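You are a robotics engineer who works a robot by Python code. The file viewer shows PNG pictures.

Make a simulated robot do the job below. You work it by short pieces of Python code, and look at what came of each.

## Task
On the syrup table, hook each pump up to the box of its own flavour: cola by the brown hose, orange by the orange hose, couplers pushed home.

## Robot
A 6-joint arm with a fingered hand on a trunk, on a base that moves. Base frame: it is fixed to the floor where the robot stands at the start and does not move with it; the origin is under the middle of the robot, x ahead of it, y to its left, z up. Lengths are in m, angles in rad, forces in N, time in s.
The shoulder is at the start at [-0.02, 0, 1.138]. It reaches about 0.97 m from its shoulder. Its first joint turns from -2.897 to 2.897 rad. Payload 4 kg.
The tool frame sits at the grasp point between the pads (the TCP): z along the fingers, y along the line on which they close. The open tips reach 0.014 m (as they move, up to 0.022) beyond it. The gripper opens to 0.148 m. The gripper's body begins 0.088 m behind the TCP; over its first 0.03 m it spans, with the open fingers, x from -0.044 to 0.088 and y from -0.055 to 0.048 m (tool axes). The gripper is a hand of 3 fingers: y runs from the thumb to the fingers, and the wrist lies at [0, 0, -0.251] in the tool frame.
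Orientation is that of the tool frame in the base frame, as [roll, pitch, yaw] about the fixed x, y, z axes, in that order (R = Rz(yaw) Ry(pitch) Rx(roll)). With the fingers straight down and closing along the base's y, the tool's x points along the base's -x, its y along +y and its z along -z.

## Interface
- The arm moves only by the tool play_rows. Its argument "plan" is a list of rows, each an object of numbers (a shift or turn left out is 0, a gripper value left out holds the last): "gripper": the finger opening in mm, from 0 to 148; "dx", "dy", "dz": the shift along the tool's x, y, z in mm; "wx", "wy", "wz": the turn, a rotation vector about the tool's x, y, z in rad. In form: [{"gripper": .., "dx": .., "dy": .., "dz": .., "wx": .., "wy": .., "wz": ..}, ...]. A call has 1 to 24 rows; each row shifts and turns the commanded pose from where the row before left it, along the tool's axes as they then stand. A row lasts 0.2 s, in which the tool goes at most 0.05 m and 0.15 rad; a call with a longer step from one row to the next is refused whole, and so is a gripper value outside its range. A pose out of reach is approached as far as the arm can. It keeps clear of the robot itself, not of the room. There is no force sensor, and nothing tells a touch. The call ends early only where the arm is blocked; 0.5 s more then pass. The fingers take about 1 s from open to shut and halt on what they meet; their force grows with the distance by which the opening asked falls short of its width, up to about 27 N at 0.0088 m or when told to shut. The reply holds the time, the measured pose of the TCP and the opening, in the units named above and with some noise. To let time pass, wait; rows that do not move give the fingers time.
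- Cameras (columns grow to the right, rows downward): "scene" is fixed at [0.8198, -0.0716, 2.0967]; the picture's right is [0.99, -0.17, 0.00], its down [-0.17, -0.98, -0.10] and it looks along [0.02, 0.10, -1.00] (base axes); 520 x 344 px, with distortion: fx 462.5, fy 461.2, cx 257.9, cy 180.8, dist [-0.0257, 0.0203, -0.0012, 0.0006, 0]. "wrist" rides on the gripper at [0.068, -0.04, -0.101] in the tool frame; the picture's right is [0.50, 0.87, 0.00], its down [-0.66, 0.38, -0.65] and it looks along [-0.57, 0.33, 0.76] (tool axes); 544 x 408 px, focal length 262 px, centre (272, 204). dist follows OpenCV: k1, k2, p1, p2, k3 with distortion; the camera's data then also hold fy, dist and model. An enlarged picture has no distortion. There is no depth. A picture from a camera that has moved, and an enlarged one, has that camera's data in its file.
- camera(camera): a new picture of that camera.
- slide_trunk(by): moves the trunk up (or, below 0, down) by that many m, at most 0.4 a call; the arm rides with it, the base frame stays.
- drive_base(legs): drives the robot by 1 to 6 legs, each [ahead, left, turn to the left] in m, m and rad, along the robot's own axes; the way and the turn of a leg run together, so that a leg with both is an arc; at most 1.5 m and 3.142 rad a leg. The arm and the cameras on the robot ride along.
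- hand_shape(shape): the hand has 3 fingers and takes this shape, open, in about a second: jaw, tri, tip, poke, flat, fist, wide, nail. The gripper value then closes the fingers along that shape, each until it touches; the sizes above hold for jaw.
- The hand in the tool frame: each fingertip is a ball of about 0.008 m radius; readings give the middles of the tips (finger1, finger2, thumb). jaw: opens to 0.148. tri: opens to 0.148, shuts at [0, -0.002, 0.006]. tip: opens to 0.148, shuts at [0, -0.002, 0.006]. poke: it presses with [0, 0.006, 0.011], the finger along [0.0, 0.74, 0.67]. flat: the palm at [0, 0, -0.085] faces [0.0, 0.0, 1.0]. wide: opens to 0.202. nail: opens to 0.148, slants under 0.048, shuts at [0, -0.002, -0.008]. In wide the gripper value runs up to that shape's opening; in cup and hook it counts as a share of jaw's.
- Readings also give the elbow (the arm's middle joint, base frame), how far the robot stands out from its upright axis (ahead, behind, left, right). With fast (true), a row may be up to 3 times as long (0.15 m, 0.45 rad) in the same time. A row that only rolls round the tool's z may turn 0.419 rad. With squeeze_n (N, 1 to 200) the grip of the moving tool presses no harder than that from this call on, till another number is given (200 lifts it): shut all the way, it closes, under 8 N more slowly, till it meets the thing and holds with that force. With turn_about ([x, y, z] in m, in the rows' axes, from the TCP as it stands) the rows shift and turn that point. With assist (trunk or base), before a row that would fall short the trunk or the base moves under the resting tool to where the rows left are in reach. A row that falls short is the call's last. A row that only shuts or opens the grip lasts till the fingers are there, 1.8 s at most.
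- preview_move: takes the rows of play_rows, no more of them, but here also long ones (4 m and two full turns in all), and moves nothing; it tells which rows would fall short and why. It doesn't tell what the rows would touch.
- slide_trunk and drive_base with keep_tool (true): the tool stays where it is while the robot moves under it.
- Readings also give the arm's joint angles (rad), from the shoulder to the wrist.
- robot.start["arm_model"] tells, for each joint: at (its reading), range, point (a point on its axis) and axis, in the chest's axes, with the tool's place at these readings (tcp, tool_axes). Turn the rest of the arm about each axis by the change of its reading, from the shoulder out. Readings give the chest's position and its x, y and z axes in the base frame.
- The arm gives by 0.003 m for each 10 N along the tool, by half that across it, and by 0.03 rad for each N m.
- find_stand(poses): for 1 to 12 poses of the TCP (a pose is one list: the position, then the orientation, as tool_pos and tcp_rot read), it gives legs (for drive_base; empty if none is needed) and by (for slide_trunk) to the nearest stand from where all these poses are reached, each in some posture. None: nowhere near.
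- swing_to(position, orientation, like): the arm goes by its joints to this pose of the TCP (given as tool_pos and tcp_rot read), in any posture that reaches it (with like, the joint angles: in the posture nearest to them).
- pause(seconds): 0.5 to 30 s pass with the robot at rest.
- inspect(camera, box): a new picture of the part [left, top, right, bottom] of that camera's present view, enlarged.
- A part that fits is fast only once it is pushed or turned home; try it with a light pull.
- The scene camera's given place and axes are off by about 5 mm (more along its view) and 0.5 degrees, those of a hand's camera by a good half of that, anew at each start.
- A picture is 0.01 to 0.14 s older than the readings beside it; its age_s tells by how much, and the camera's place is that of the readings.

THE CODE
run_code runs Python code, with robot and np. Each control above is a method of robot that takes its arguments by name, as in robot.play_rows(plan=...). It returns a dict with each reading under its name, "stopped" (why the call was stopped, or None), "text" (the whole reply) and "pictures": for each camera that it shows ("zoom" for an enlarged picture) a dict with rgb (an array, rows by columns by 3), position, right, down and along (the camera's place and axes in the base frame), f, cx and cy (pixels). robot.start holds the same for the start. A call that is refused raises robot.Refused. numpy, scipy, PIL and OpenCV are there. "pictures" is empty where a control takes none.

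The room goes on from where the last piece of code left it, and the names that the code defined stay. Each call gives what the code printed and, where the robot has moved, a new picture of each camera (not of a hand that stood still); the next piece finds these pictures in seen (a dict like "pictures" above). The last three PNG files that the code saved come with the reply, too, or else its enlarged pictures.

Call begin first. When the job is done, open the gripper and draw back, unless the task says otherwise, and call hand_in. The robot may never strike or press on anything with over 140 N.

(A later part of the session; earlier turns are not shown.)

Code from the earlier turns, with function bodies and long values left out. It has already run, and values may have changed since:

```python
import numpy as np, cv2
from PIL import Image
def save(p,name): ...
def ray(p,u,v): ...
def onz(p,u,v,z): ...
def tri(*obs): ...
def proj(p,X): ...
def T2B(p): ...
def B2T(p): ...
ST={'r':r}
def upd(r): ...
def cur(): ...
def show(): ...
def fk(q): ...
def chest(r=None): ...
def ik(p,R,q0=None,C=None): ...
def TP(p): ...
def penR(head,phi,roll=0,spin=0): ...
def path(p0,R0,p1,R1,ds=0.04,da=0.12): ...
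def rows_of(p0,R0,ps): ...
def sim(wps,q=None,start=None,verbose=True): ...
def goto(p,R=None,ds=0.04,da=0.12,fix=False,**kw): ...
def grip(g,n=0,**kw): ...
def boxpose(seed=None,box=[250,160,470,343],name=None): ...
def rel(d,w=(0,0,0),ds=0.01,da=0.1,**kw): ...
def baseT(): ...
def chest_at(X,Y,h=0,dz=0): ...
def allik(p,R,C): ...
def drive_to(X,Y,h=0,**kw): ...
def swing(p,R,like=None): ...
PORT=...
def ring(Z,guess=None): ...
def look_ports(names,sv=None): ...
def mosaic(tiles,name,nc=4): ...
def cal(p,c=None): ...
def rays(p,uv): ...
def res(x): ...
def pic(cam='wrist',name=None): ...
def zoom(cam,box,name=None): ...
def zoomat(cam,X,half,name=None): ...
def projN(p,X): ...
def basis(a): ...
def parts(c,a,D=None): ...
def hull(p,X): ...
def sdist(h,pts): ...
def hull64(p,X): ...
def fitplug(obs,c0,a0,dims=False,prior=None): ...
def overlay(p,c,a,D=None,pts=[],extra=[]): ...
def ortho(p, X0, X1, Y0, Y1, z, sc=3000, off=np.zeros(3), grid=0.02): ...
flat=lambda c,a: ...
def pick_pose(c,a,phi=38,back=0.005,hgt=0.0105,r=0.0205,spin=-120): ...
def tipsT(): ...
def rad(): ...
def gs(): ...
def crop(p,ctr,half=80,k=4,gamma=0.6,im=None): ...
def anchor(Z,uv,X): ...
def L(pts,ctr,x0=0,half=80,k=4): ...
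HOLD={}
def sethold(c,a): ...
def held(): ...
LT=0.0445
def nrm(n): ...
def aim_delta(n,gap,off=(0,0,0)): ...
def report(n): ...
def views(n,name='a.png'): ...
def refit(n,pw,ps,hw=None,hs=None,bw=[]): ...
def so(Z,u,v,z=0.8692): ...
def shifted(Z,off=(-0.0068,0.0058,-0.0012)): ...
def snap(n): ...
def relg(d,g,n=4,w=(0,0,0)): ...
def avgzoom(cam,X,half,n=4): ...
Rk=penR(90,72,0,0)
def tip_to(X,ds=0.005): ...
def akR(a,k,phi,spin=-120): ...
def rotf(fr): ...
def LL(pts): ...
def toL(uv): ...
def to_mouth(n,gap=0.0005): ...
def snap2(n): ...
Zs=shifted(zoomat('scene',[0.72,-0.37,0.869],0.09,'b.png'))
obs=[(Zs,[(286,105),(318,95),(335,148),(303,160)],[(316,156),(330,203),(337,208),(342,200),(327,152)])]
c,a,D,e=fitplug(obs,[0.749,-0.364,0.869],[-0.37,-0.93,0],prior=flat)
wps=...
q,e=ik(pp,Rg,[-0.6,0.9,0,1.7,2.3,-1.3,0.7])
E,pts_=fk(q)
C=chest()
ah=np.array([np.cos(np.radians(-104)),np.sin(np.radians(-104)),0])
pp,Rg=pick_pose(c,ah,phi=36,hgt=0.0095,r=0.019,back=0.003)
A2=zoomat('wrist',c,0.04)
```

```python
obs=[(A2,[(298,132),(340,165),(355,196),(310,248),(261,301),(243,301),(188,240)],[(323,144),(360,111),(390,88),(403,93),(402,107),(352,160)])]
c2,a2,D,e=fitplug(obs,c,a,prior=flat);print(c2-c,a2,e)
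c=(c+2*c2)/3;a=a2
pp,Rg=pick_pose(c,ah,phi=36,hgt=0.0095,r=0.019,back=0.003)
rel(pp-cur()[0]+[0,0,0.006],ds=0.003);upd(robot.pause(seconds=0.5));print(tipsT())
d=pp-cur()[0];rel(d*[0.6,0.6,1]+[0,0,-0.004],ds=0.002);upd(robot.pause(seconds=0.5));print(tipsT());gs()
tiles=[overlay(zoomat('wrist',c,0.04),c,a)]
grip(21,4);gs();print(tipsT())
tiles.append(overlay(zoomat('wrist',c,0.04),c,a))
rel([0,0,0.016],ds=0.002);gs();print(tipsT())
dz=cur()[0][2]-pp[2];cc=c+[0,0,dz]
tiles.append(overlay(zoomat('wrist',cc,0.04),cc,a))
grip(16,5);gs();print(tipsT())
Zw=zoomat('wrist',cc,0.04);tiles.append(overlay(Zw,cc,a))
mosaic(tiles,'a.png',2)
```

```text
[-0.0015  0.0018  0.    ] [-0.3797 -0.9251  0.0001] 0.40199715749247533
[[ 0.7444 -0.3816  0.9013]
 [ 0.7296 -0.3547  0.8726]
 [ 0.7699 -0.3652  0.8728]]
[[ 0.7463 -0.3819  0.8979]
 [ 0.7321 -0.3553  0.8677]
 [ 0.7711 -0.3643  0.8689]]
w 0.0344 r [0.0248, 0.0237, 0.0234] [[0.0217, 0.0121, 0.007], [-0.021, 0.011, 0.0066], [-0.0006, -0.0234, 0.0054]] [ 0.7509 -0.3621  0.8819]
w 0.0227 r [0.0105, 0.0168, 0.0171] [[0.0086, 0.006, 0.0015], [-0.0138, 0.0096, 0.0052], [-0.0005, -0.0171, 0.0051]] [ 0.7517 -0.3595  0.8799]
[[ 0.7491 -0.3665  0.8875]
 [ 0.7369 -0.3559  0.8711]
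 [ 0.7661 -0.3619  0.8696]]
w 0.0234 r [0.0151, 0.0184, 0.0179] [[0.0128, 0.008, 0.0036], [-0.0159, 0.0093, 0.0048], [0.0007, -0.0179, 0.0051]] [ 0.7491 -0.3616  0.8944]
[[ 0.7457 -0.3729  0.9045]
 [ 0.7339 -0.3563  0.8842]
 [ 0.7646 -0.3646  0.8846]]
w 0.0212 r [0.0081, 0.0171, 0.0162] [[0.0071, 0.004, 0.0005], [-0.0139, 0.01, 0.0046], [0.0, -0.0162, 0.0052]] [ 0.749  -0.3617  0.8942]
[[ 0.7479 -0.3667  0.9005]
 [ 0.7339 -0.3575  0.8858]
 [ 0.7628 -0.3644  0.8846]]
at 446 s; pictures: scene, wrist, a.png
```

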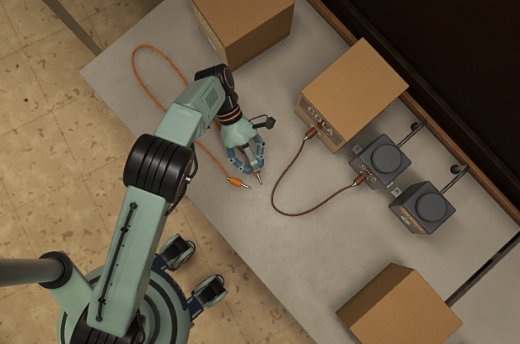

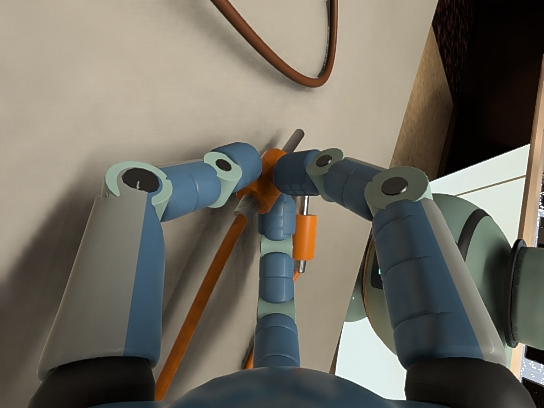

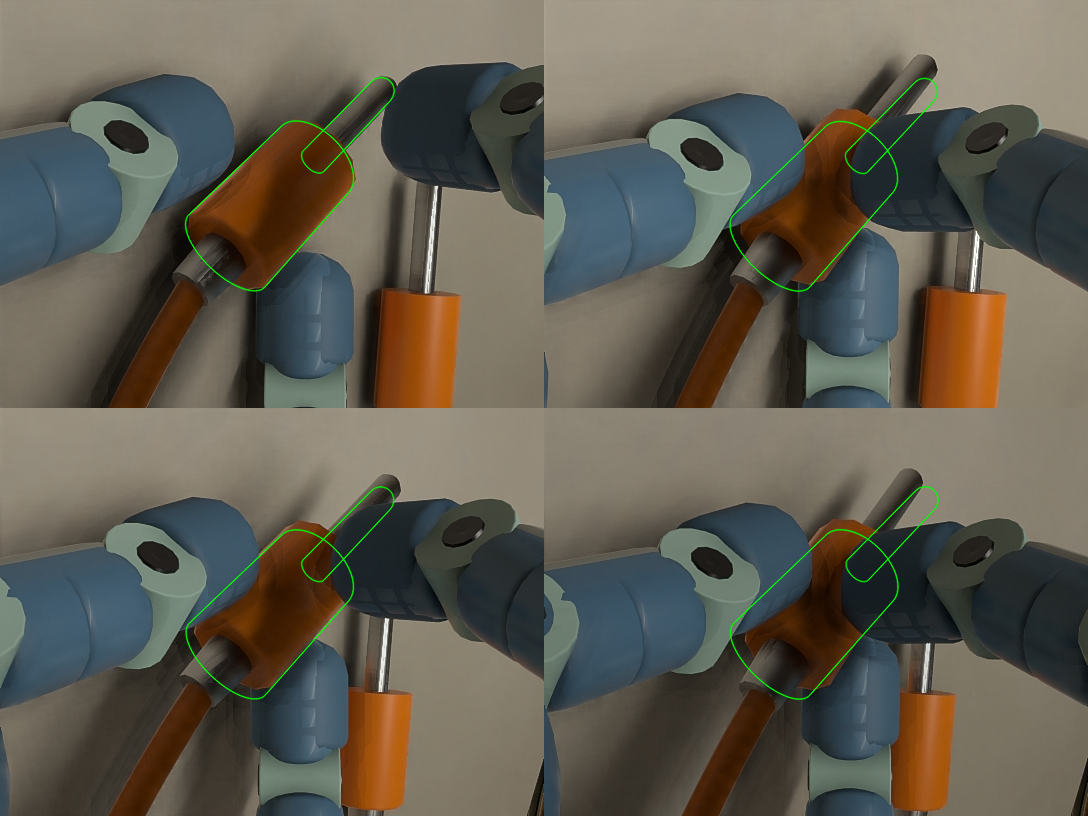

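```python
grip(14,4);gs()
p,R=cur();HOLD['c']=np.array([-0.0047,-0.0028,0.0083]);HOLD['a']=np.array([0.4158,0.228,0.8804])
Zw,Zs,cw,cs=views('opump')
```

```text
w 0.0209 r [0.0081, 0.0162, 0.0162] [[0.0071, 0.004, 0.0005], [-0.0139, 0.0084, 0.005], [0.0, -0.0162, 0.0052]] [ 0.749  -0.3617  0.8942]
at 448 s; pictures: scene, wrist, a.png
```

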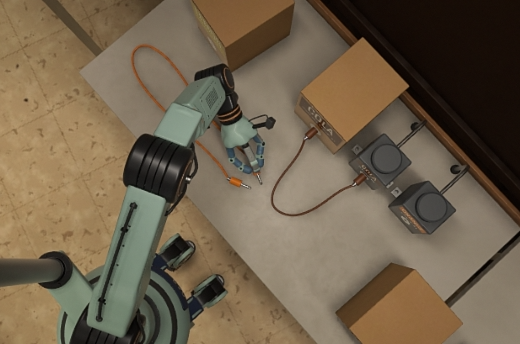

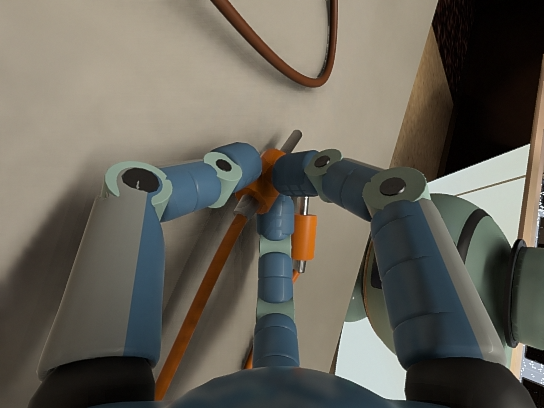

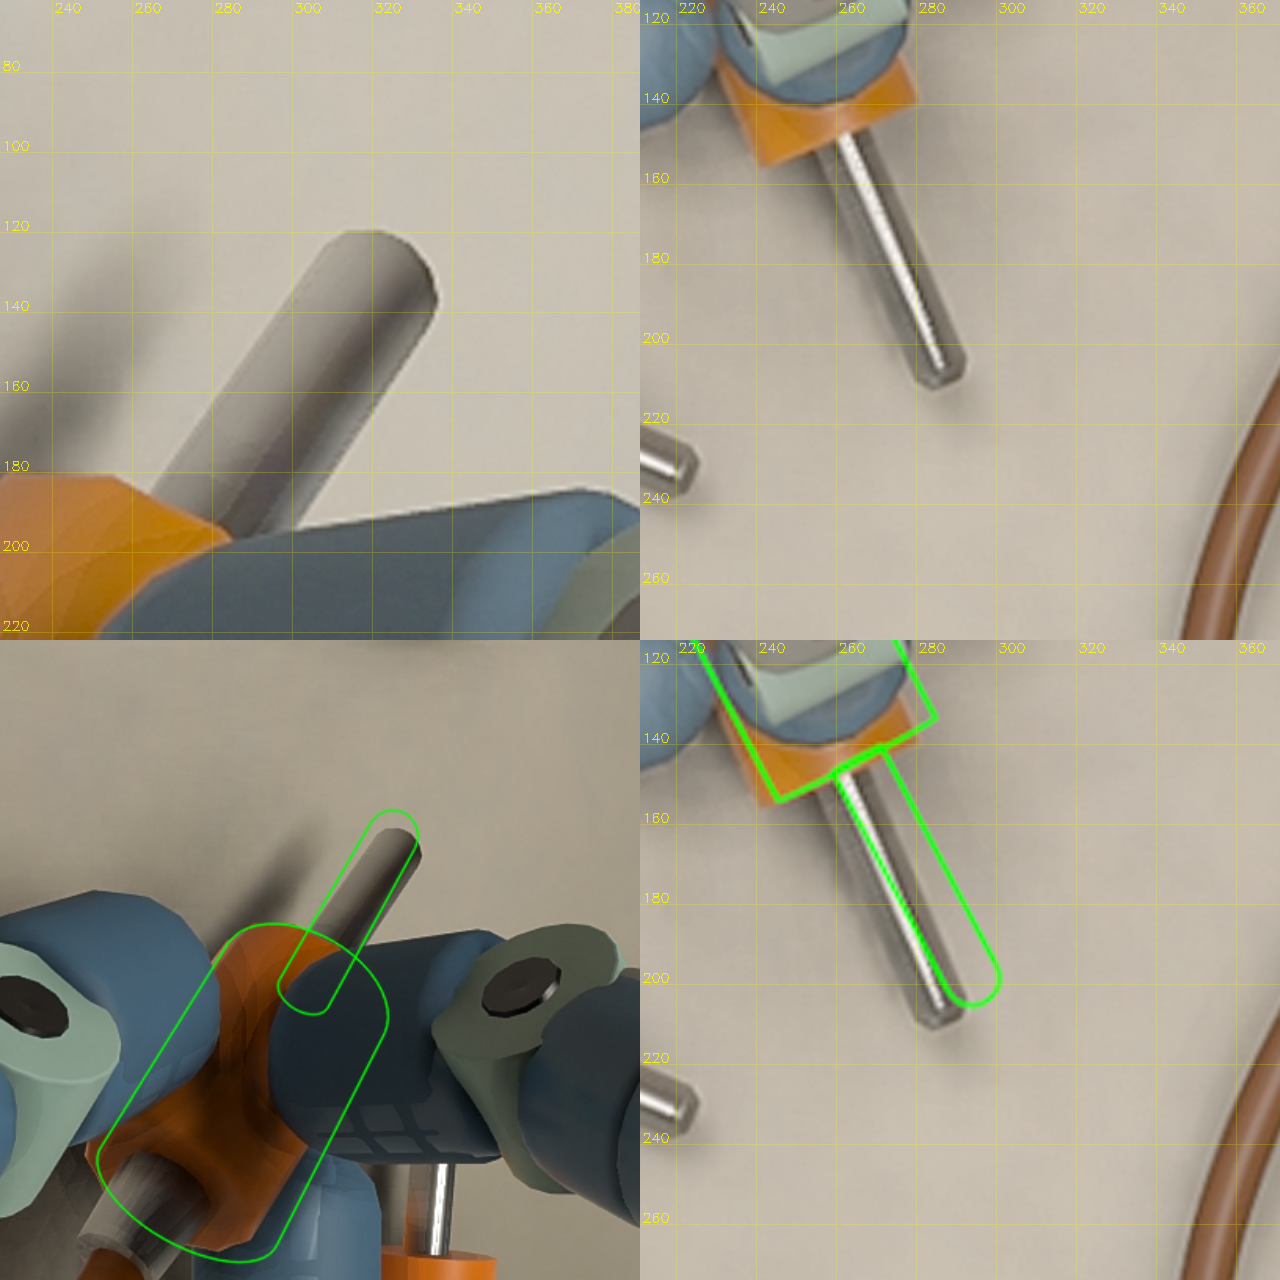

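```python
wps=[([0.75,-0.385,0.955],Rg),([0.79,-0.51,0.98],penR(-75,35,0,-120)),([0.83,-0.63,0.975],penR(-35,32,-12,-120)),([0.865,-0.70,0.945],penR(-5,29,-25,-120))]
sim(wps+[([0.93,-0.716,0.92],penR(4,29,-25,-120))])
for i,(p,R) in enumerate(wps[:2]):
    goto(p,R,ds=0.008,da=0.05);gs()
```

```text
[ 0.75  -0.385  0.955] q [-0.48  0.81  0.    1.5   2.44 -1.51  0.55] err 0.0000 jump 0.08 min|q5| 1.49
[ 0.79 -0.51  0.98] q [-0.31  0.57  0.    1.93  1.91 -1.1   0.45] err 0.0000 jump 0.12 min|q5| 1.10
[ 0.83  -0.63   0.975] q [ 0.08  0.49  0.    2.21  0.82 -0.78  0.54] err 0.0000 jump 0.19 min|q5| 0.78
[ 0.865 -0.7    0.945] q [ 0.44  0.66  0.    2.13 -0.17 -0.88  0.66] err 0.0000 jump 0.21 min|q5| 0.80
[ 0.93  -0.716  0.92 ] q [ 0.48  0.8   0.    1.85 -0.45 -0.79  0.79] err 0.0000 jump 0.14 min|q5| 0.79
w 0.0208 r [0.0081, 0.0162, 0.0162] [[0.0071, 0.004, 0.0005], [-0.0139, 0.0084, 0.005], [0.0, -0.0162, 0.0052]] [ 0.7506 -0.3838  0.9547]
w 0.0205 r [0.0089, 0.0162, 0.0162] [[0.0078, 0.0043, 0.0011], [-0.0139, 0.0084, 0.005], [0.0, -0.0162, 0.0052]] [ 0.7913 -0.5107  0.979 ]
at 454 s; pictures: scene, wrist
```

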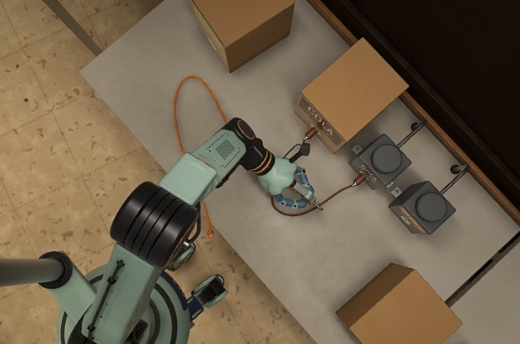

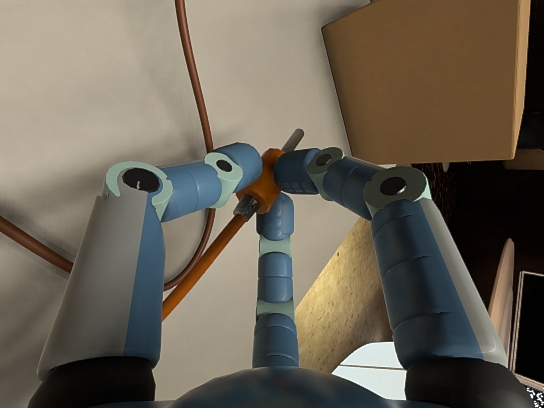

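```python
def sc(box=[140,50,380,290]):
    return cv2.resize(np.asarray(zoom('scene',box)['rgb']).astype(np.uint8),None,fx=1.3,fy=1.3)
tiles=[sc()]
goto([0.835,-0.555,1.0],penR(-55,33,-5,-120),ds=0.005,da=0.04);gs();upd(robot.pause(seconds=0.5));tiles.append(sc())
mosaic(tiles,'a.png',2)
```

```text
w 0.0203 r [0.0089, 0.0162, 0.0162] [[0.0078, 0.0043, 0.0011], [-0.0139, 0.0084, 0.005], [0.0, -0.0162, 0.0052]] [ 0.8351 -0.5556  1.0006]
at 462 s; pictures: scene, wrist, a.png
```

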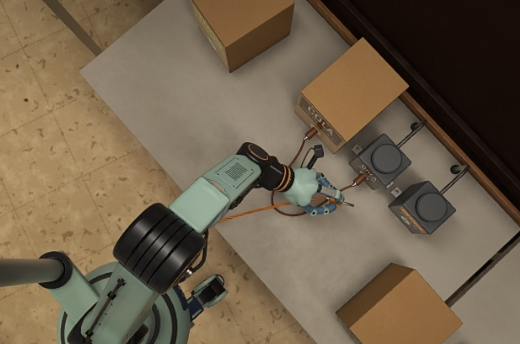

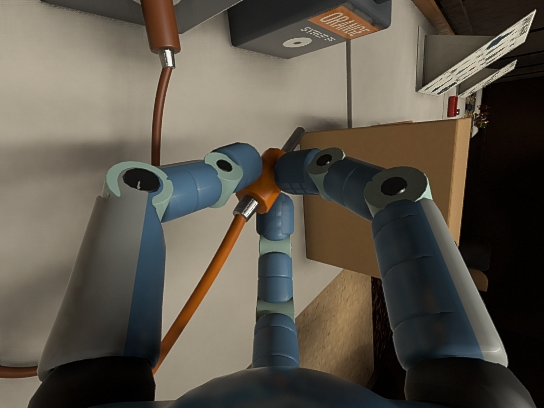

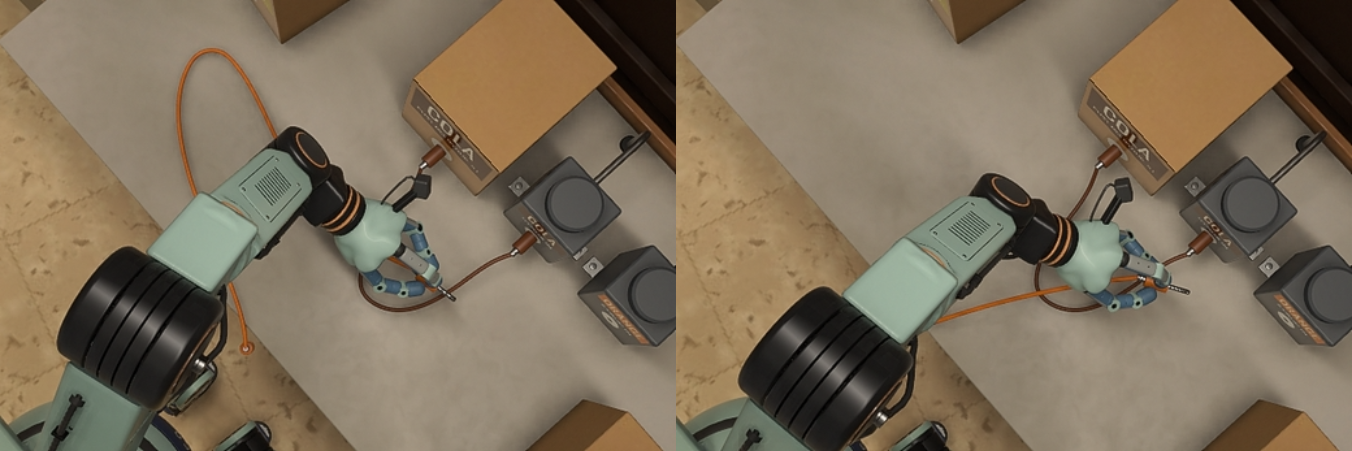

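```python
for p,R in [([0.85,-0.64,0.975],penR(-25,32,-14,-120)),([0.868,-0.70,0.945],penR(-2,29,-25,-120))]:
    goto(p,R,ds=0.006,da=0.04);gs()
goto([0.874,-0.714,0.921],penR(3,29,-25,-120),ds=0.005,da=0.04);upd(robot.pause(seconds=1));gs()
HOLD['c']=np.array([-0.0052,-0.0022,0.0083]);HOLD['a']=np.array([0.385,0.29,0.876])
Zw,Zs,cw,cs=views('opump');report('opump')
```

```text
w 0.0211 r [0.0089, 0.0162, 0.0161] [[0.0078, 0.0043, 0.0011], [-0.0139, 0.0084, 0.005], [-0.0003, -0.0161, 0.0039]] [ 0.8509 -0.6388  0.9759]
w 0.0203 r [0.0084, 0.0162, 0.0164] [[0.0074, 0.004, 0.0021], [-0.0139, 0.0084, 0.005], [0.0009, -0.0164, 0.0055]] [ 0.8681 -0.7003  0.9451]
w 0.0206 r [0.0062, 0.0169, 0.0164] [[0.0055, 0.0029, 0.0006], [-0.0145, 0.0086, 0.0054], [0.0009, -0.0164, 0.0055]] [ 0.8726 -0.7151  0.9204]
tip rel hole mm: in -25.8 left 1.5 up 3.7 | pitch 1.0 yaw -1.0
at 476 s; pictures: scene, wrist, a.png
```

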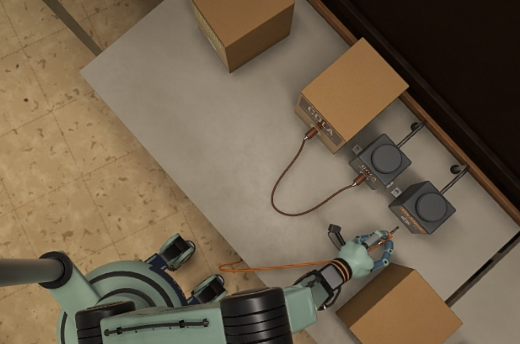

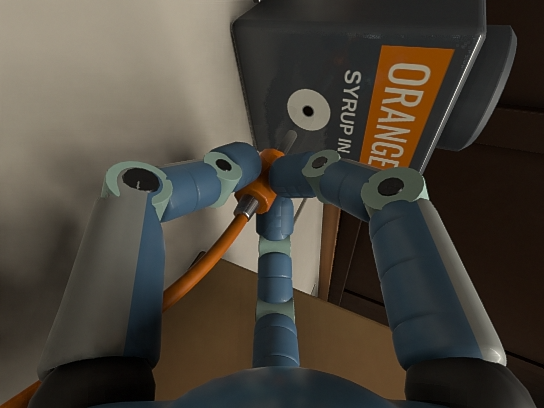

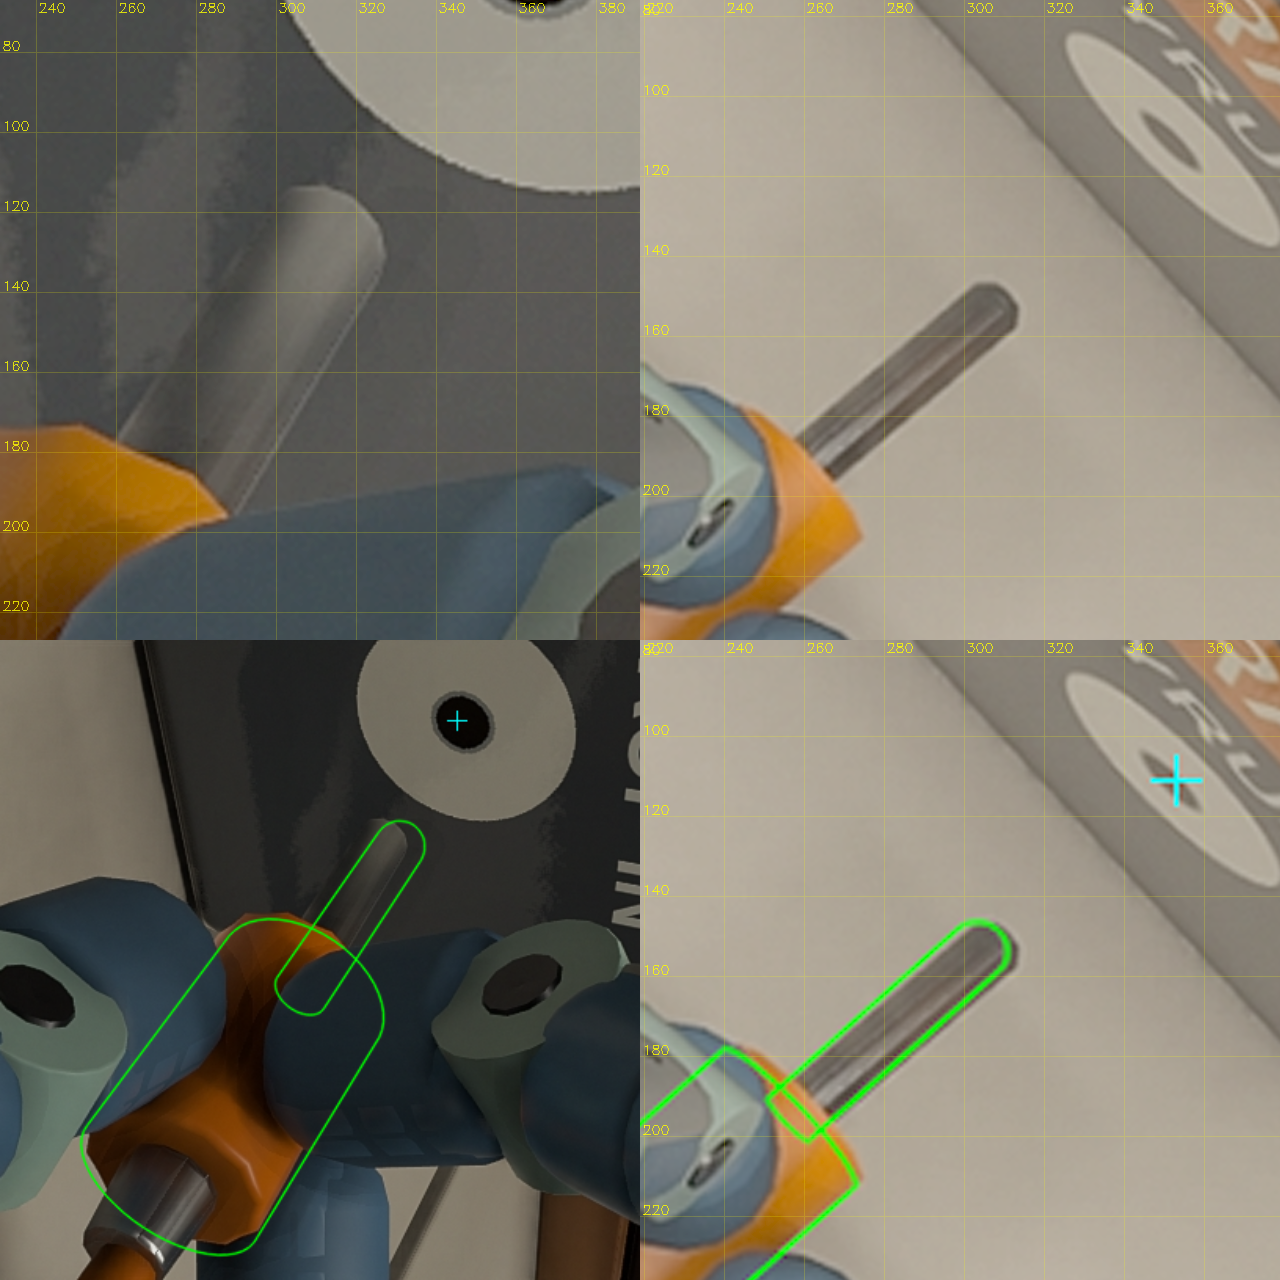

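```python
hw=toL(LL([(463.5,722)])[0])
refit('opump',[(117,437),(195,325),(275,205),(292,187),(328,185),(362,203),(385,243),(380,275),(310,392),(235,512)],[(797,438),(880,362),(965,288),(992,283),(1015,303),(1015,328),(925,403),(835,477)],hw,(1171,141),
 bw=L([(80,425),(195,475),(0,428)],cw)+LL([(88,1150),(95,1175),(300,1155),(275,1210),(252,1237)]))
print(HOLD,tipsT())
d,w=aim_delta('opump',0.006);print(d,w);rel(d,w,ds=0.002,da=0.015);upd(robot.pause(seconds=1.0));report('opump');gs()
Zw,Zs,cw,cs=views('opump')
```

```text
rms 0.3240673875902787 c [ 0.8794 -0.7199  0.9105] moved [ 0.002  -0.0006 -0.0021]
tip rel hole mm: in -23.9 left -0.0 up -0.7 | pitch -1.9 yaw -2.2
{'c': array([-0.006 , -0.0029,  0.0111]), 'a': array([0.3446, 0.2641, 0.9008])} [[ 0.8761 -0.7126  0.925 ]
 [ 0.8743 -0.7326  0.9177]
 [ 0.8733 -0.7057  0.9059]]
[ 0.0173 -0.0017 -0.001 ] [ 0.0004 -0.0331  0.0377]
tip rel hole mm: in -4.7 left 0.3 up -0.9 | pitch 0.3 yaw -0.1
w 0.0209 r [0.0055, 0.0169, 0.0164] [[0.0051, 0.0021, 0.0005], [-0.0143, 0.009, 0.0051], [0.0009, -0.0164, 0.0055]] [ 0.8912 -0.7164  0.9182]
at 483 s; pictures: scene, wrist, b.png, a.png
```

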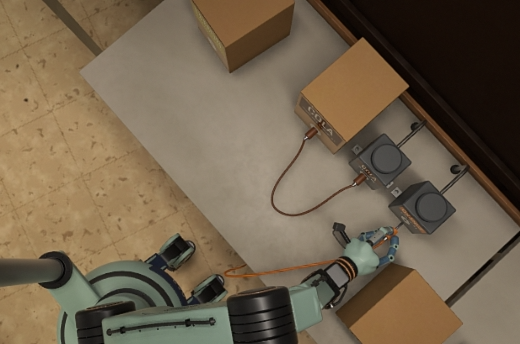

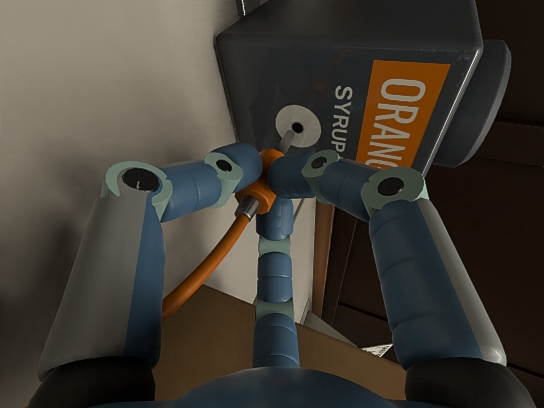

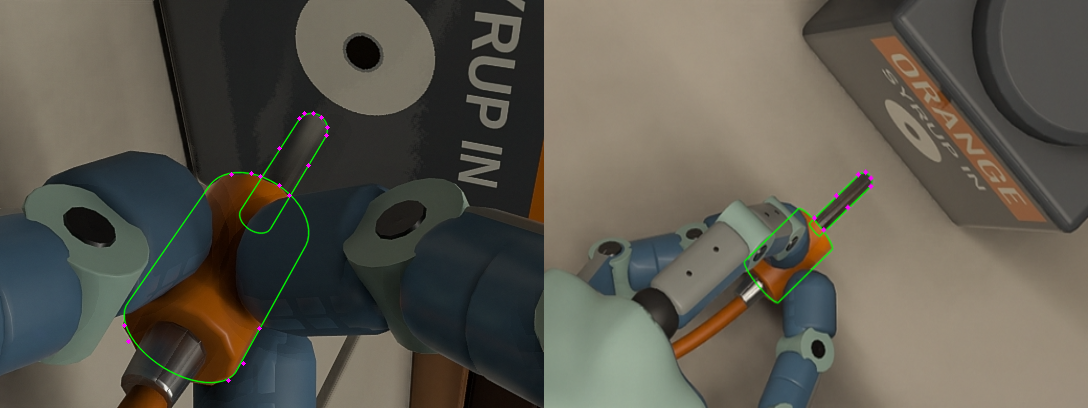

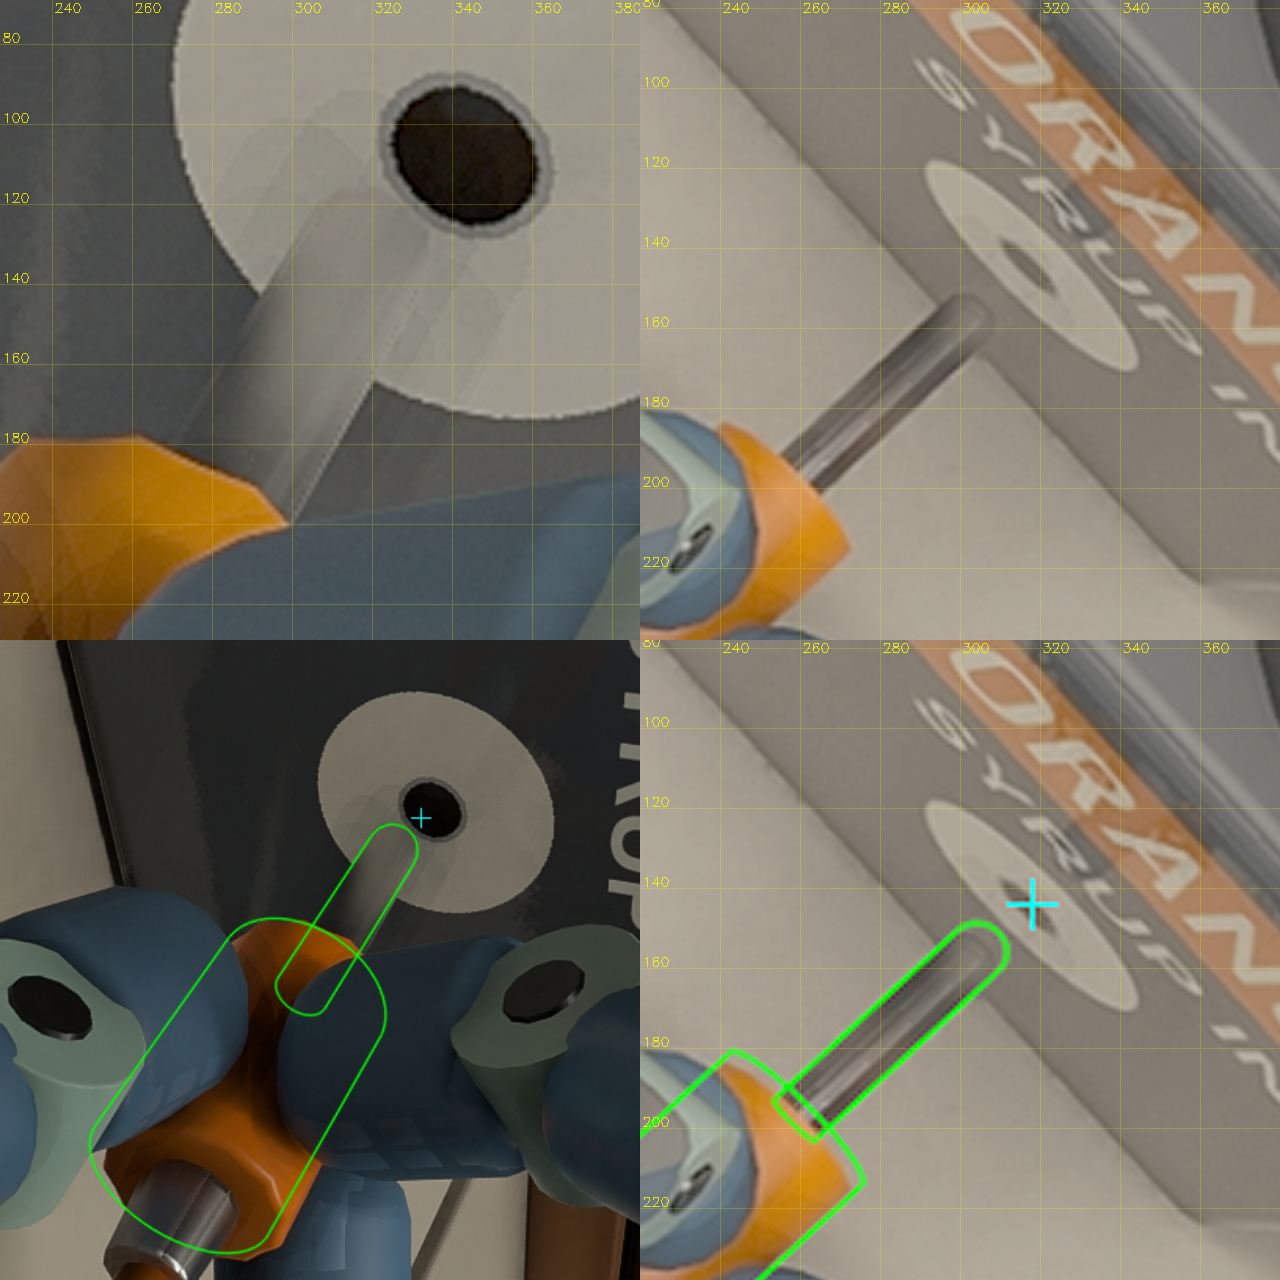

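```python
refit('opump',[(178,447),(220,365),(260,295),(315,207),(345,190),(385,190),(415,212),(428,250),(374,382),(292,520)],[(778,455),(860,376),(945,297),(968,291),(990,310),(988,336),(900,418),(820,492)],(466.5,155),(1031,266),
 bw=L([(22,437),(140,435),(255,485)],cw)+LL([(104,1165),(112,1190),(315,1165),(295,1220),(272,1253)]))
to_mouth('opump',0.002)
Zw,Zs,cw,cs=views('opump')
```

```text
rms 0.25389899767980295 c [ 0.8971 -0.721   0.909 ] moved [-0.0014 -0.      0.0004]
tip rel hole mm: in -6.1 left 0.4 up -1.7 | pitch -1.2 yaw 0.1
move [ 0.0041 -0.0004  0.0017]
tip rel hole mm: in -1.5 left 0.1 up 0.0 | pitch -1.2 yaw 0.1
w 0.0213 r [0.0055, 0.0169, 0.0164] [[0.0051, 0.0021, 0.0005], [-0.0143, 0.009, 0.0051], [0.0009, -0.0164, 0.0055]] [ 0.8958 -0.7167  0.9199]
at 486 s; pictures: scene, wrist, b.png, a.png
```

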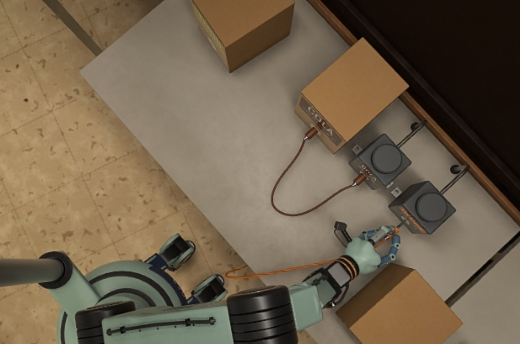

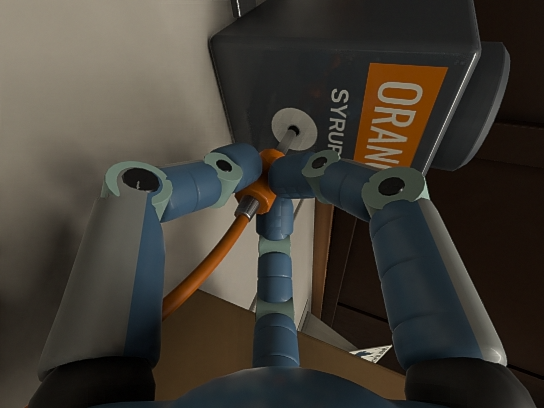

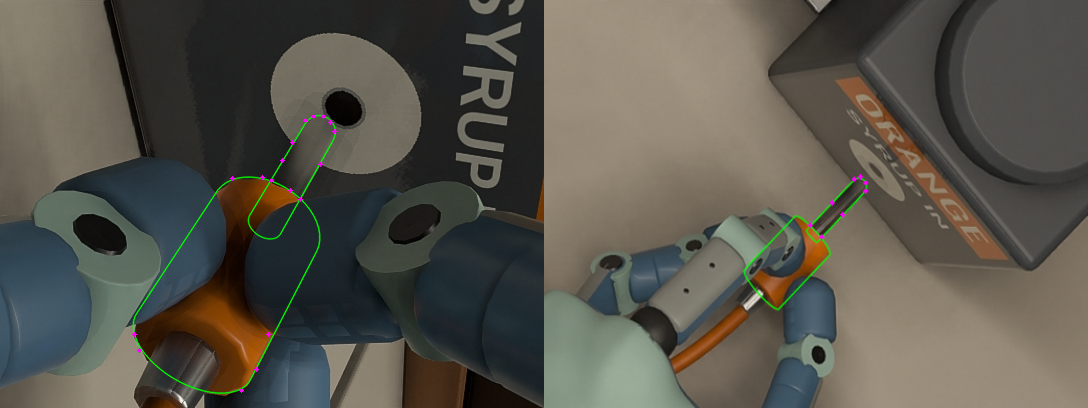

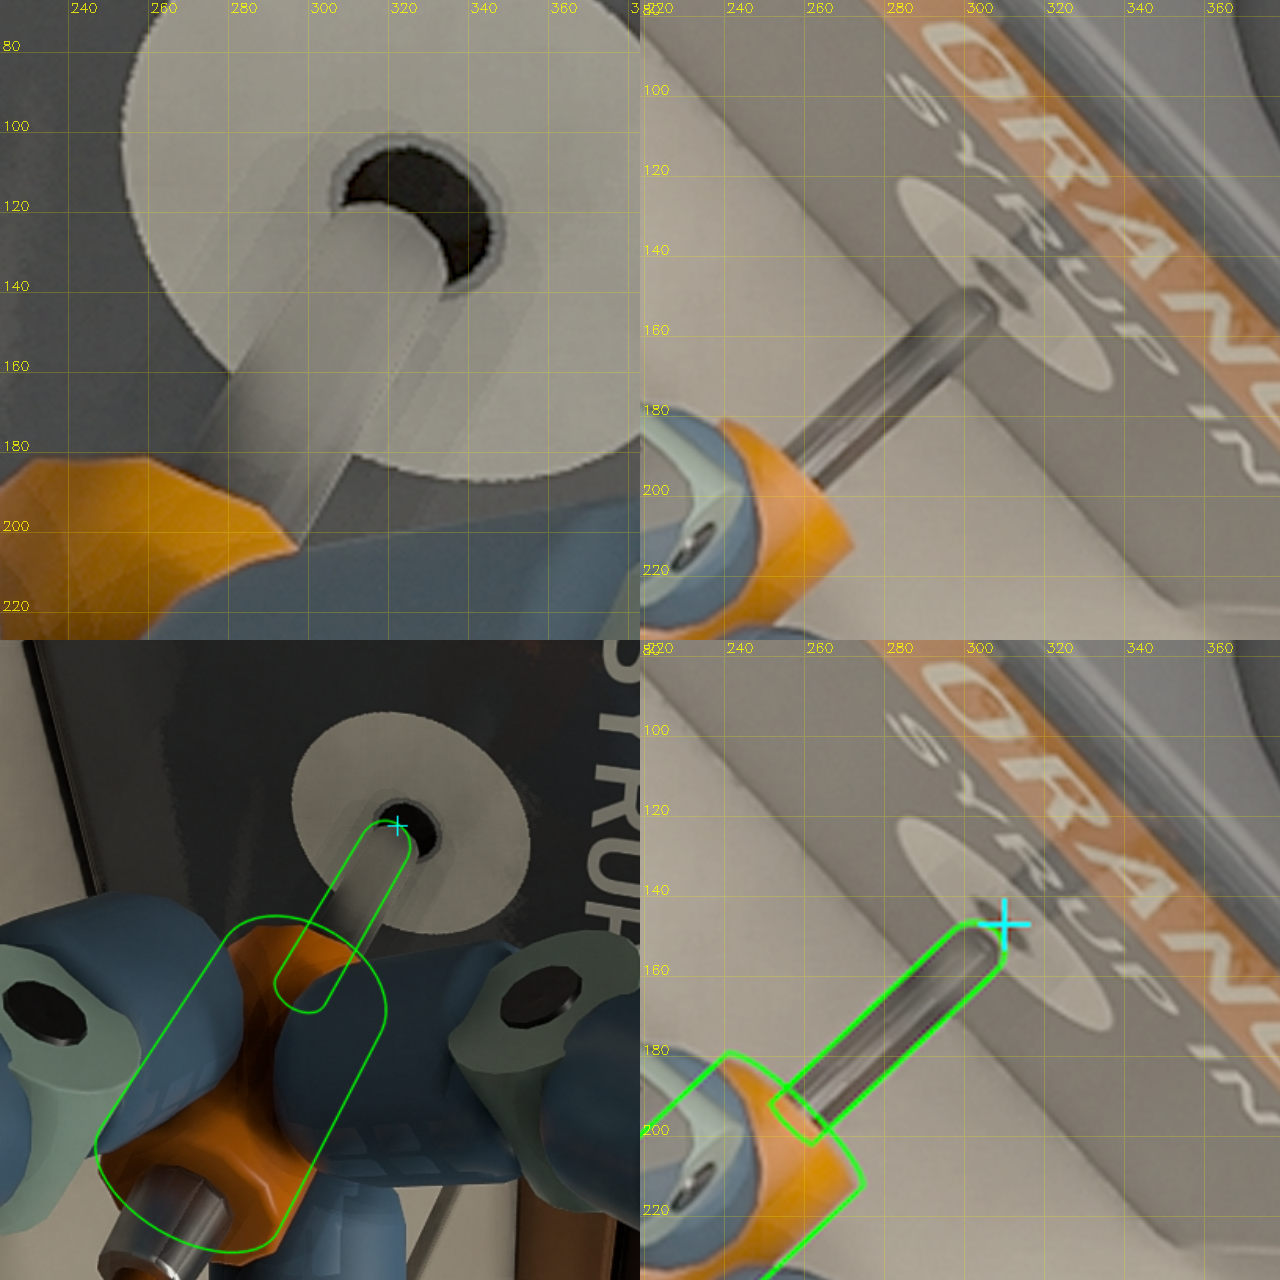

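```python
refit('opump',[(183,472),(232,373),(300,262),(335,212),(378,202),(418,218),(445,252),(445,290),(352,453),(300,545)],[(782,452),(865,370),(952,290),(978,286),(997,303),(996,326),(905,412),(822,489)],(418,216),(1003,286),
 bw=L([(32,461),(148,458),(262,507)],cw)+LL([(98,1168),(106,1193),(310,1168),(290,1225),(268,1257)]))
c,a=held();t=c+a*LT-PORT['opump'];nn=nrm('opump');lat=t-nn*(t@nn);print(lat)
if np.linalg.norm(lat)<0.0015:
    rel(-lat*0.8+nn*0.001,ds=0.001);rel(nn*0.003,ds=0.0008);upd(robot.pause(seconds=0.5));gs();report('opump')
Zw,Zs,cw,cs=views('opump')
```

```text
rms 0.356128483747636 c [ 0.9014 -0.7214  0.9099] moved [-0.0003 -0.0001 -0.0008]
tip rel hole mm: in -1.8 left 0.4 up -0.1 | pitch -0.4 yaw 0.7
[-0.      0.0004 -0.0001]
w 0.0214 r [0.0055, 0.0169, 0.0164] [[0.0051, 0.0021, 0.0005], [-0.0143, 0.009, 0.0051], [0.0009, -0.0164, 0.0055]] [ 0.8991 -0.7174  0.921 ]
tip rel hole mm: in 1.5 left -0.3 up 1.0 | pitch -0.4 yaw 0.7
at 489 s; pictures: scene, wrist, b.png, a.png
```

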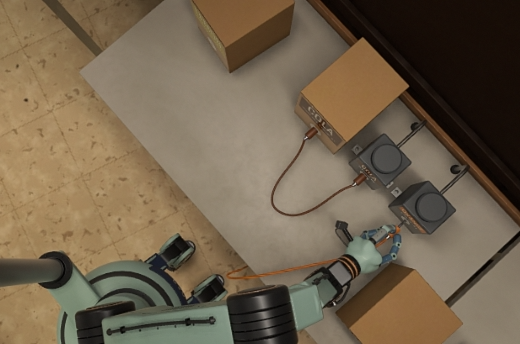

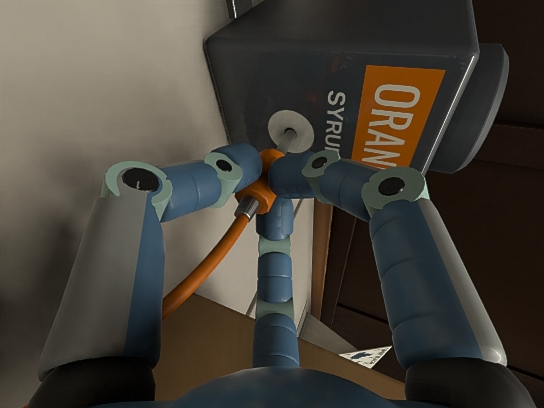

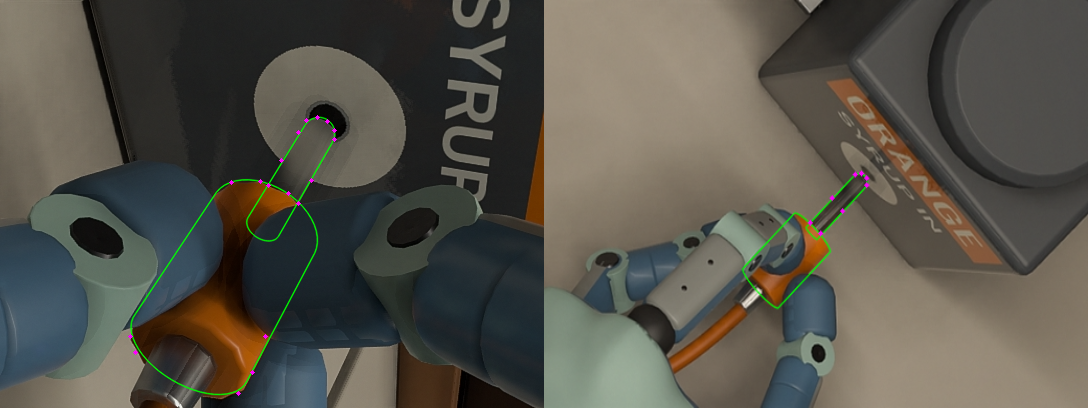

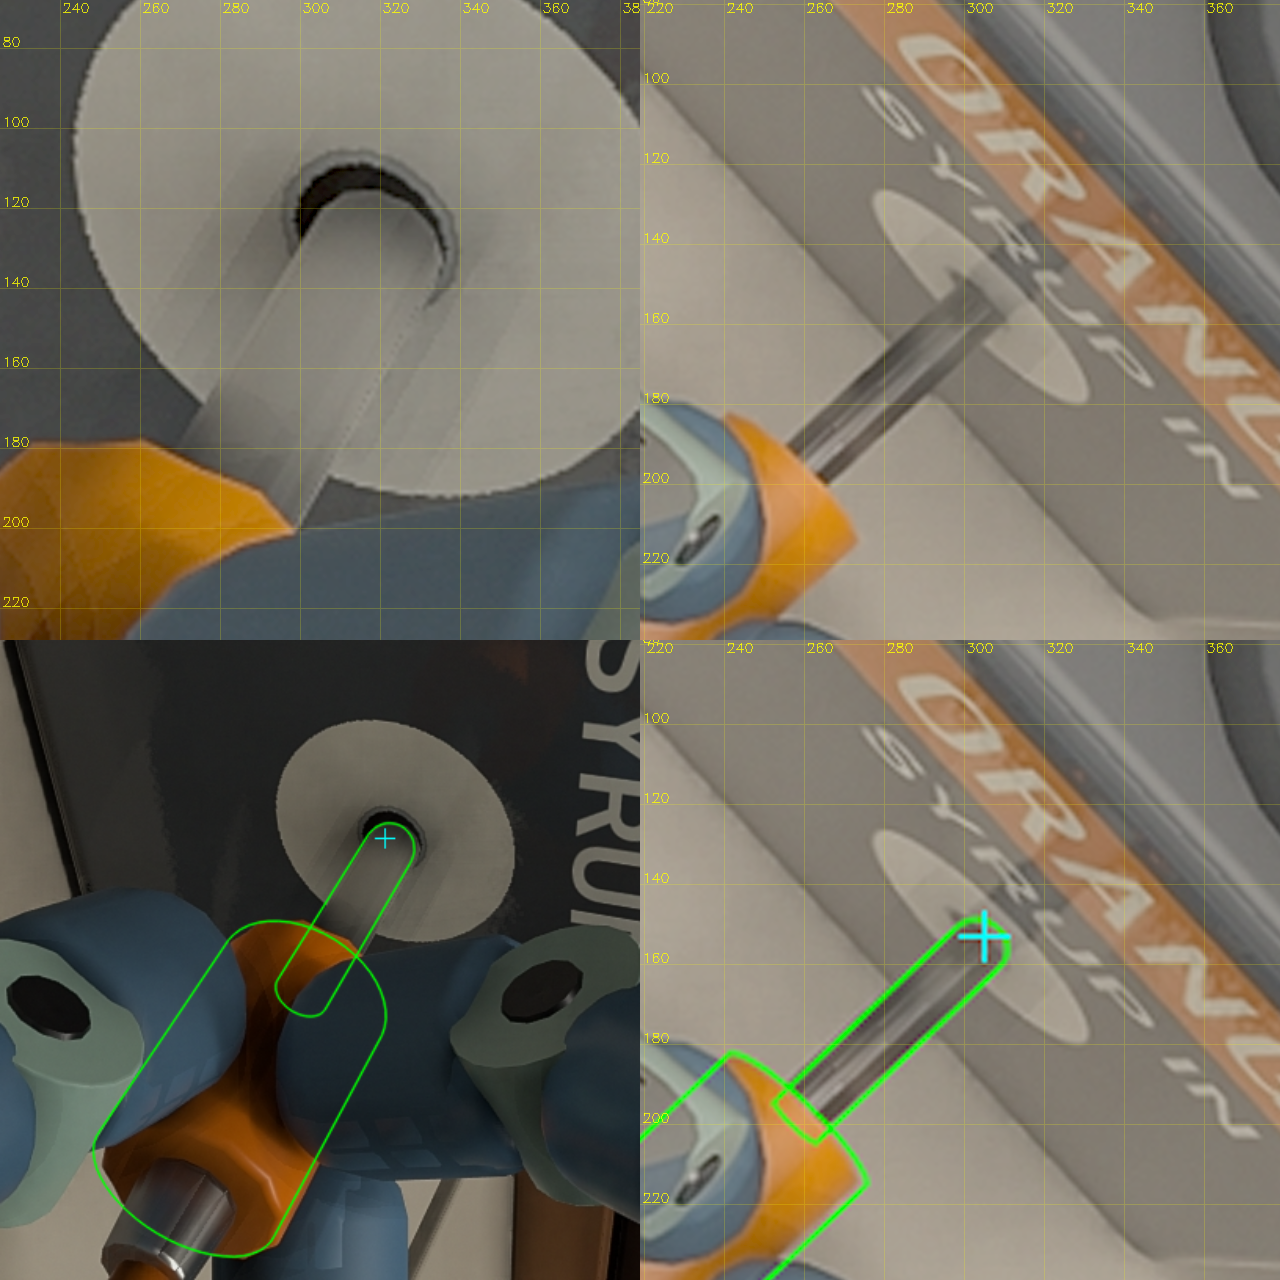

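```python
tiles=[]
for s_,dz in [(0.004,-0.0006),(0.005,-0.0003),(0.007,-0.0003)]:
    rel(nn*s_+[0,0,dz],ds=0.001);gs();report('opump');tiles+=snap('opump')
    if ST['r']['gripper_width']<0.019: break
mosaic(tiles,'a.png',2)
```

```text
w 0.0204 r [0.0055, 0.0174, 0.0164] [[0.0051, 0.0021, 0.0005], [-0.015, 0.0088, 0.0053], [0.0009, -0.0164, 0.0055]] [ 0.9031 -0.7169  0.9204]
tip rel hole mm: in 5.4 left 0.1 up 0.4 | pitch -0.4 yaw 0.7
w 0.0207 r [0.0055, 0.0158, 0.0164] [[0.0051, 0.0021, 0.0005], [-0.0136, 0.0081, 0.0047], [0.0009, -0.0164, 0.0055]] [ 0.907  -0.7161  0.9213]
tip rel hole mm: in 9.3 left 0.9 up 1.3 | pitch -0.3 yaw 0.7
w 0.0209 r [0.0055, 0.0158, 0.0159] [[0.0051, 0.0021, 0.0005], [-0.0136, 0.0081, 0.0047], [-0.0004, -0.0159, 0.0042]] [ 0.9129 -0.7164  0.9187]
tip rel hole mm: in 15.3 left 0.5 up -1.2 | pitch -0.3 yaw 0.7
at 495 s; pictures: scene, wrist, a.png
```

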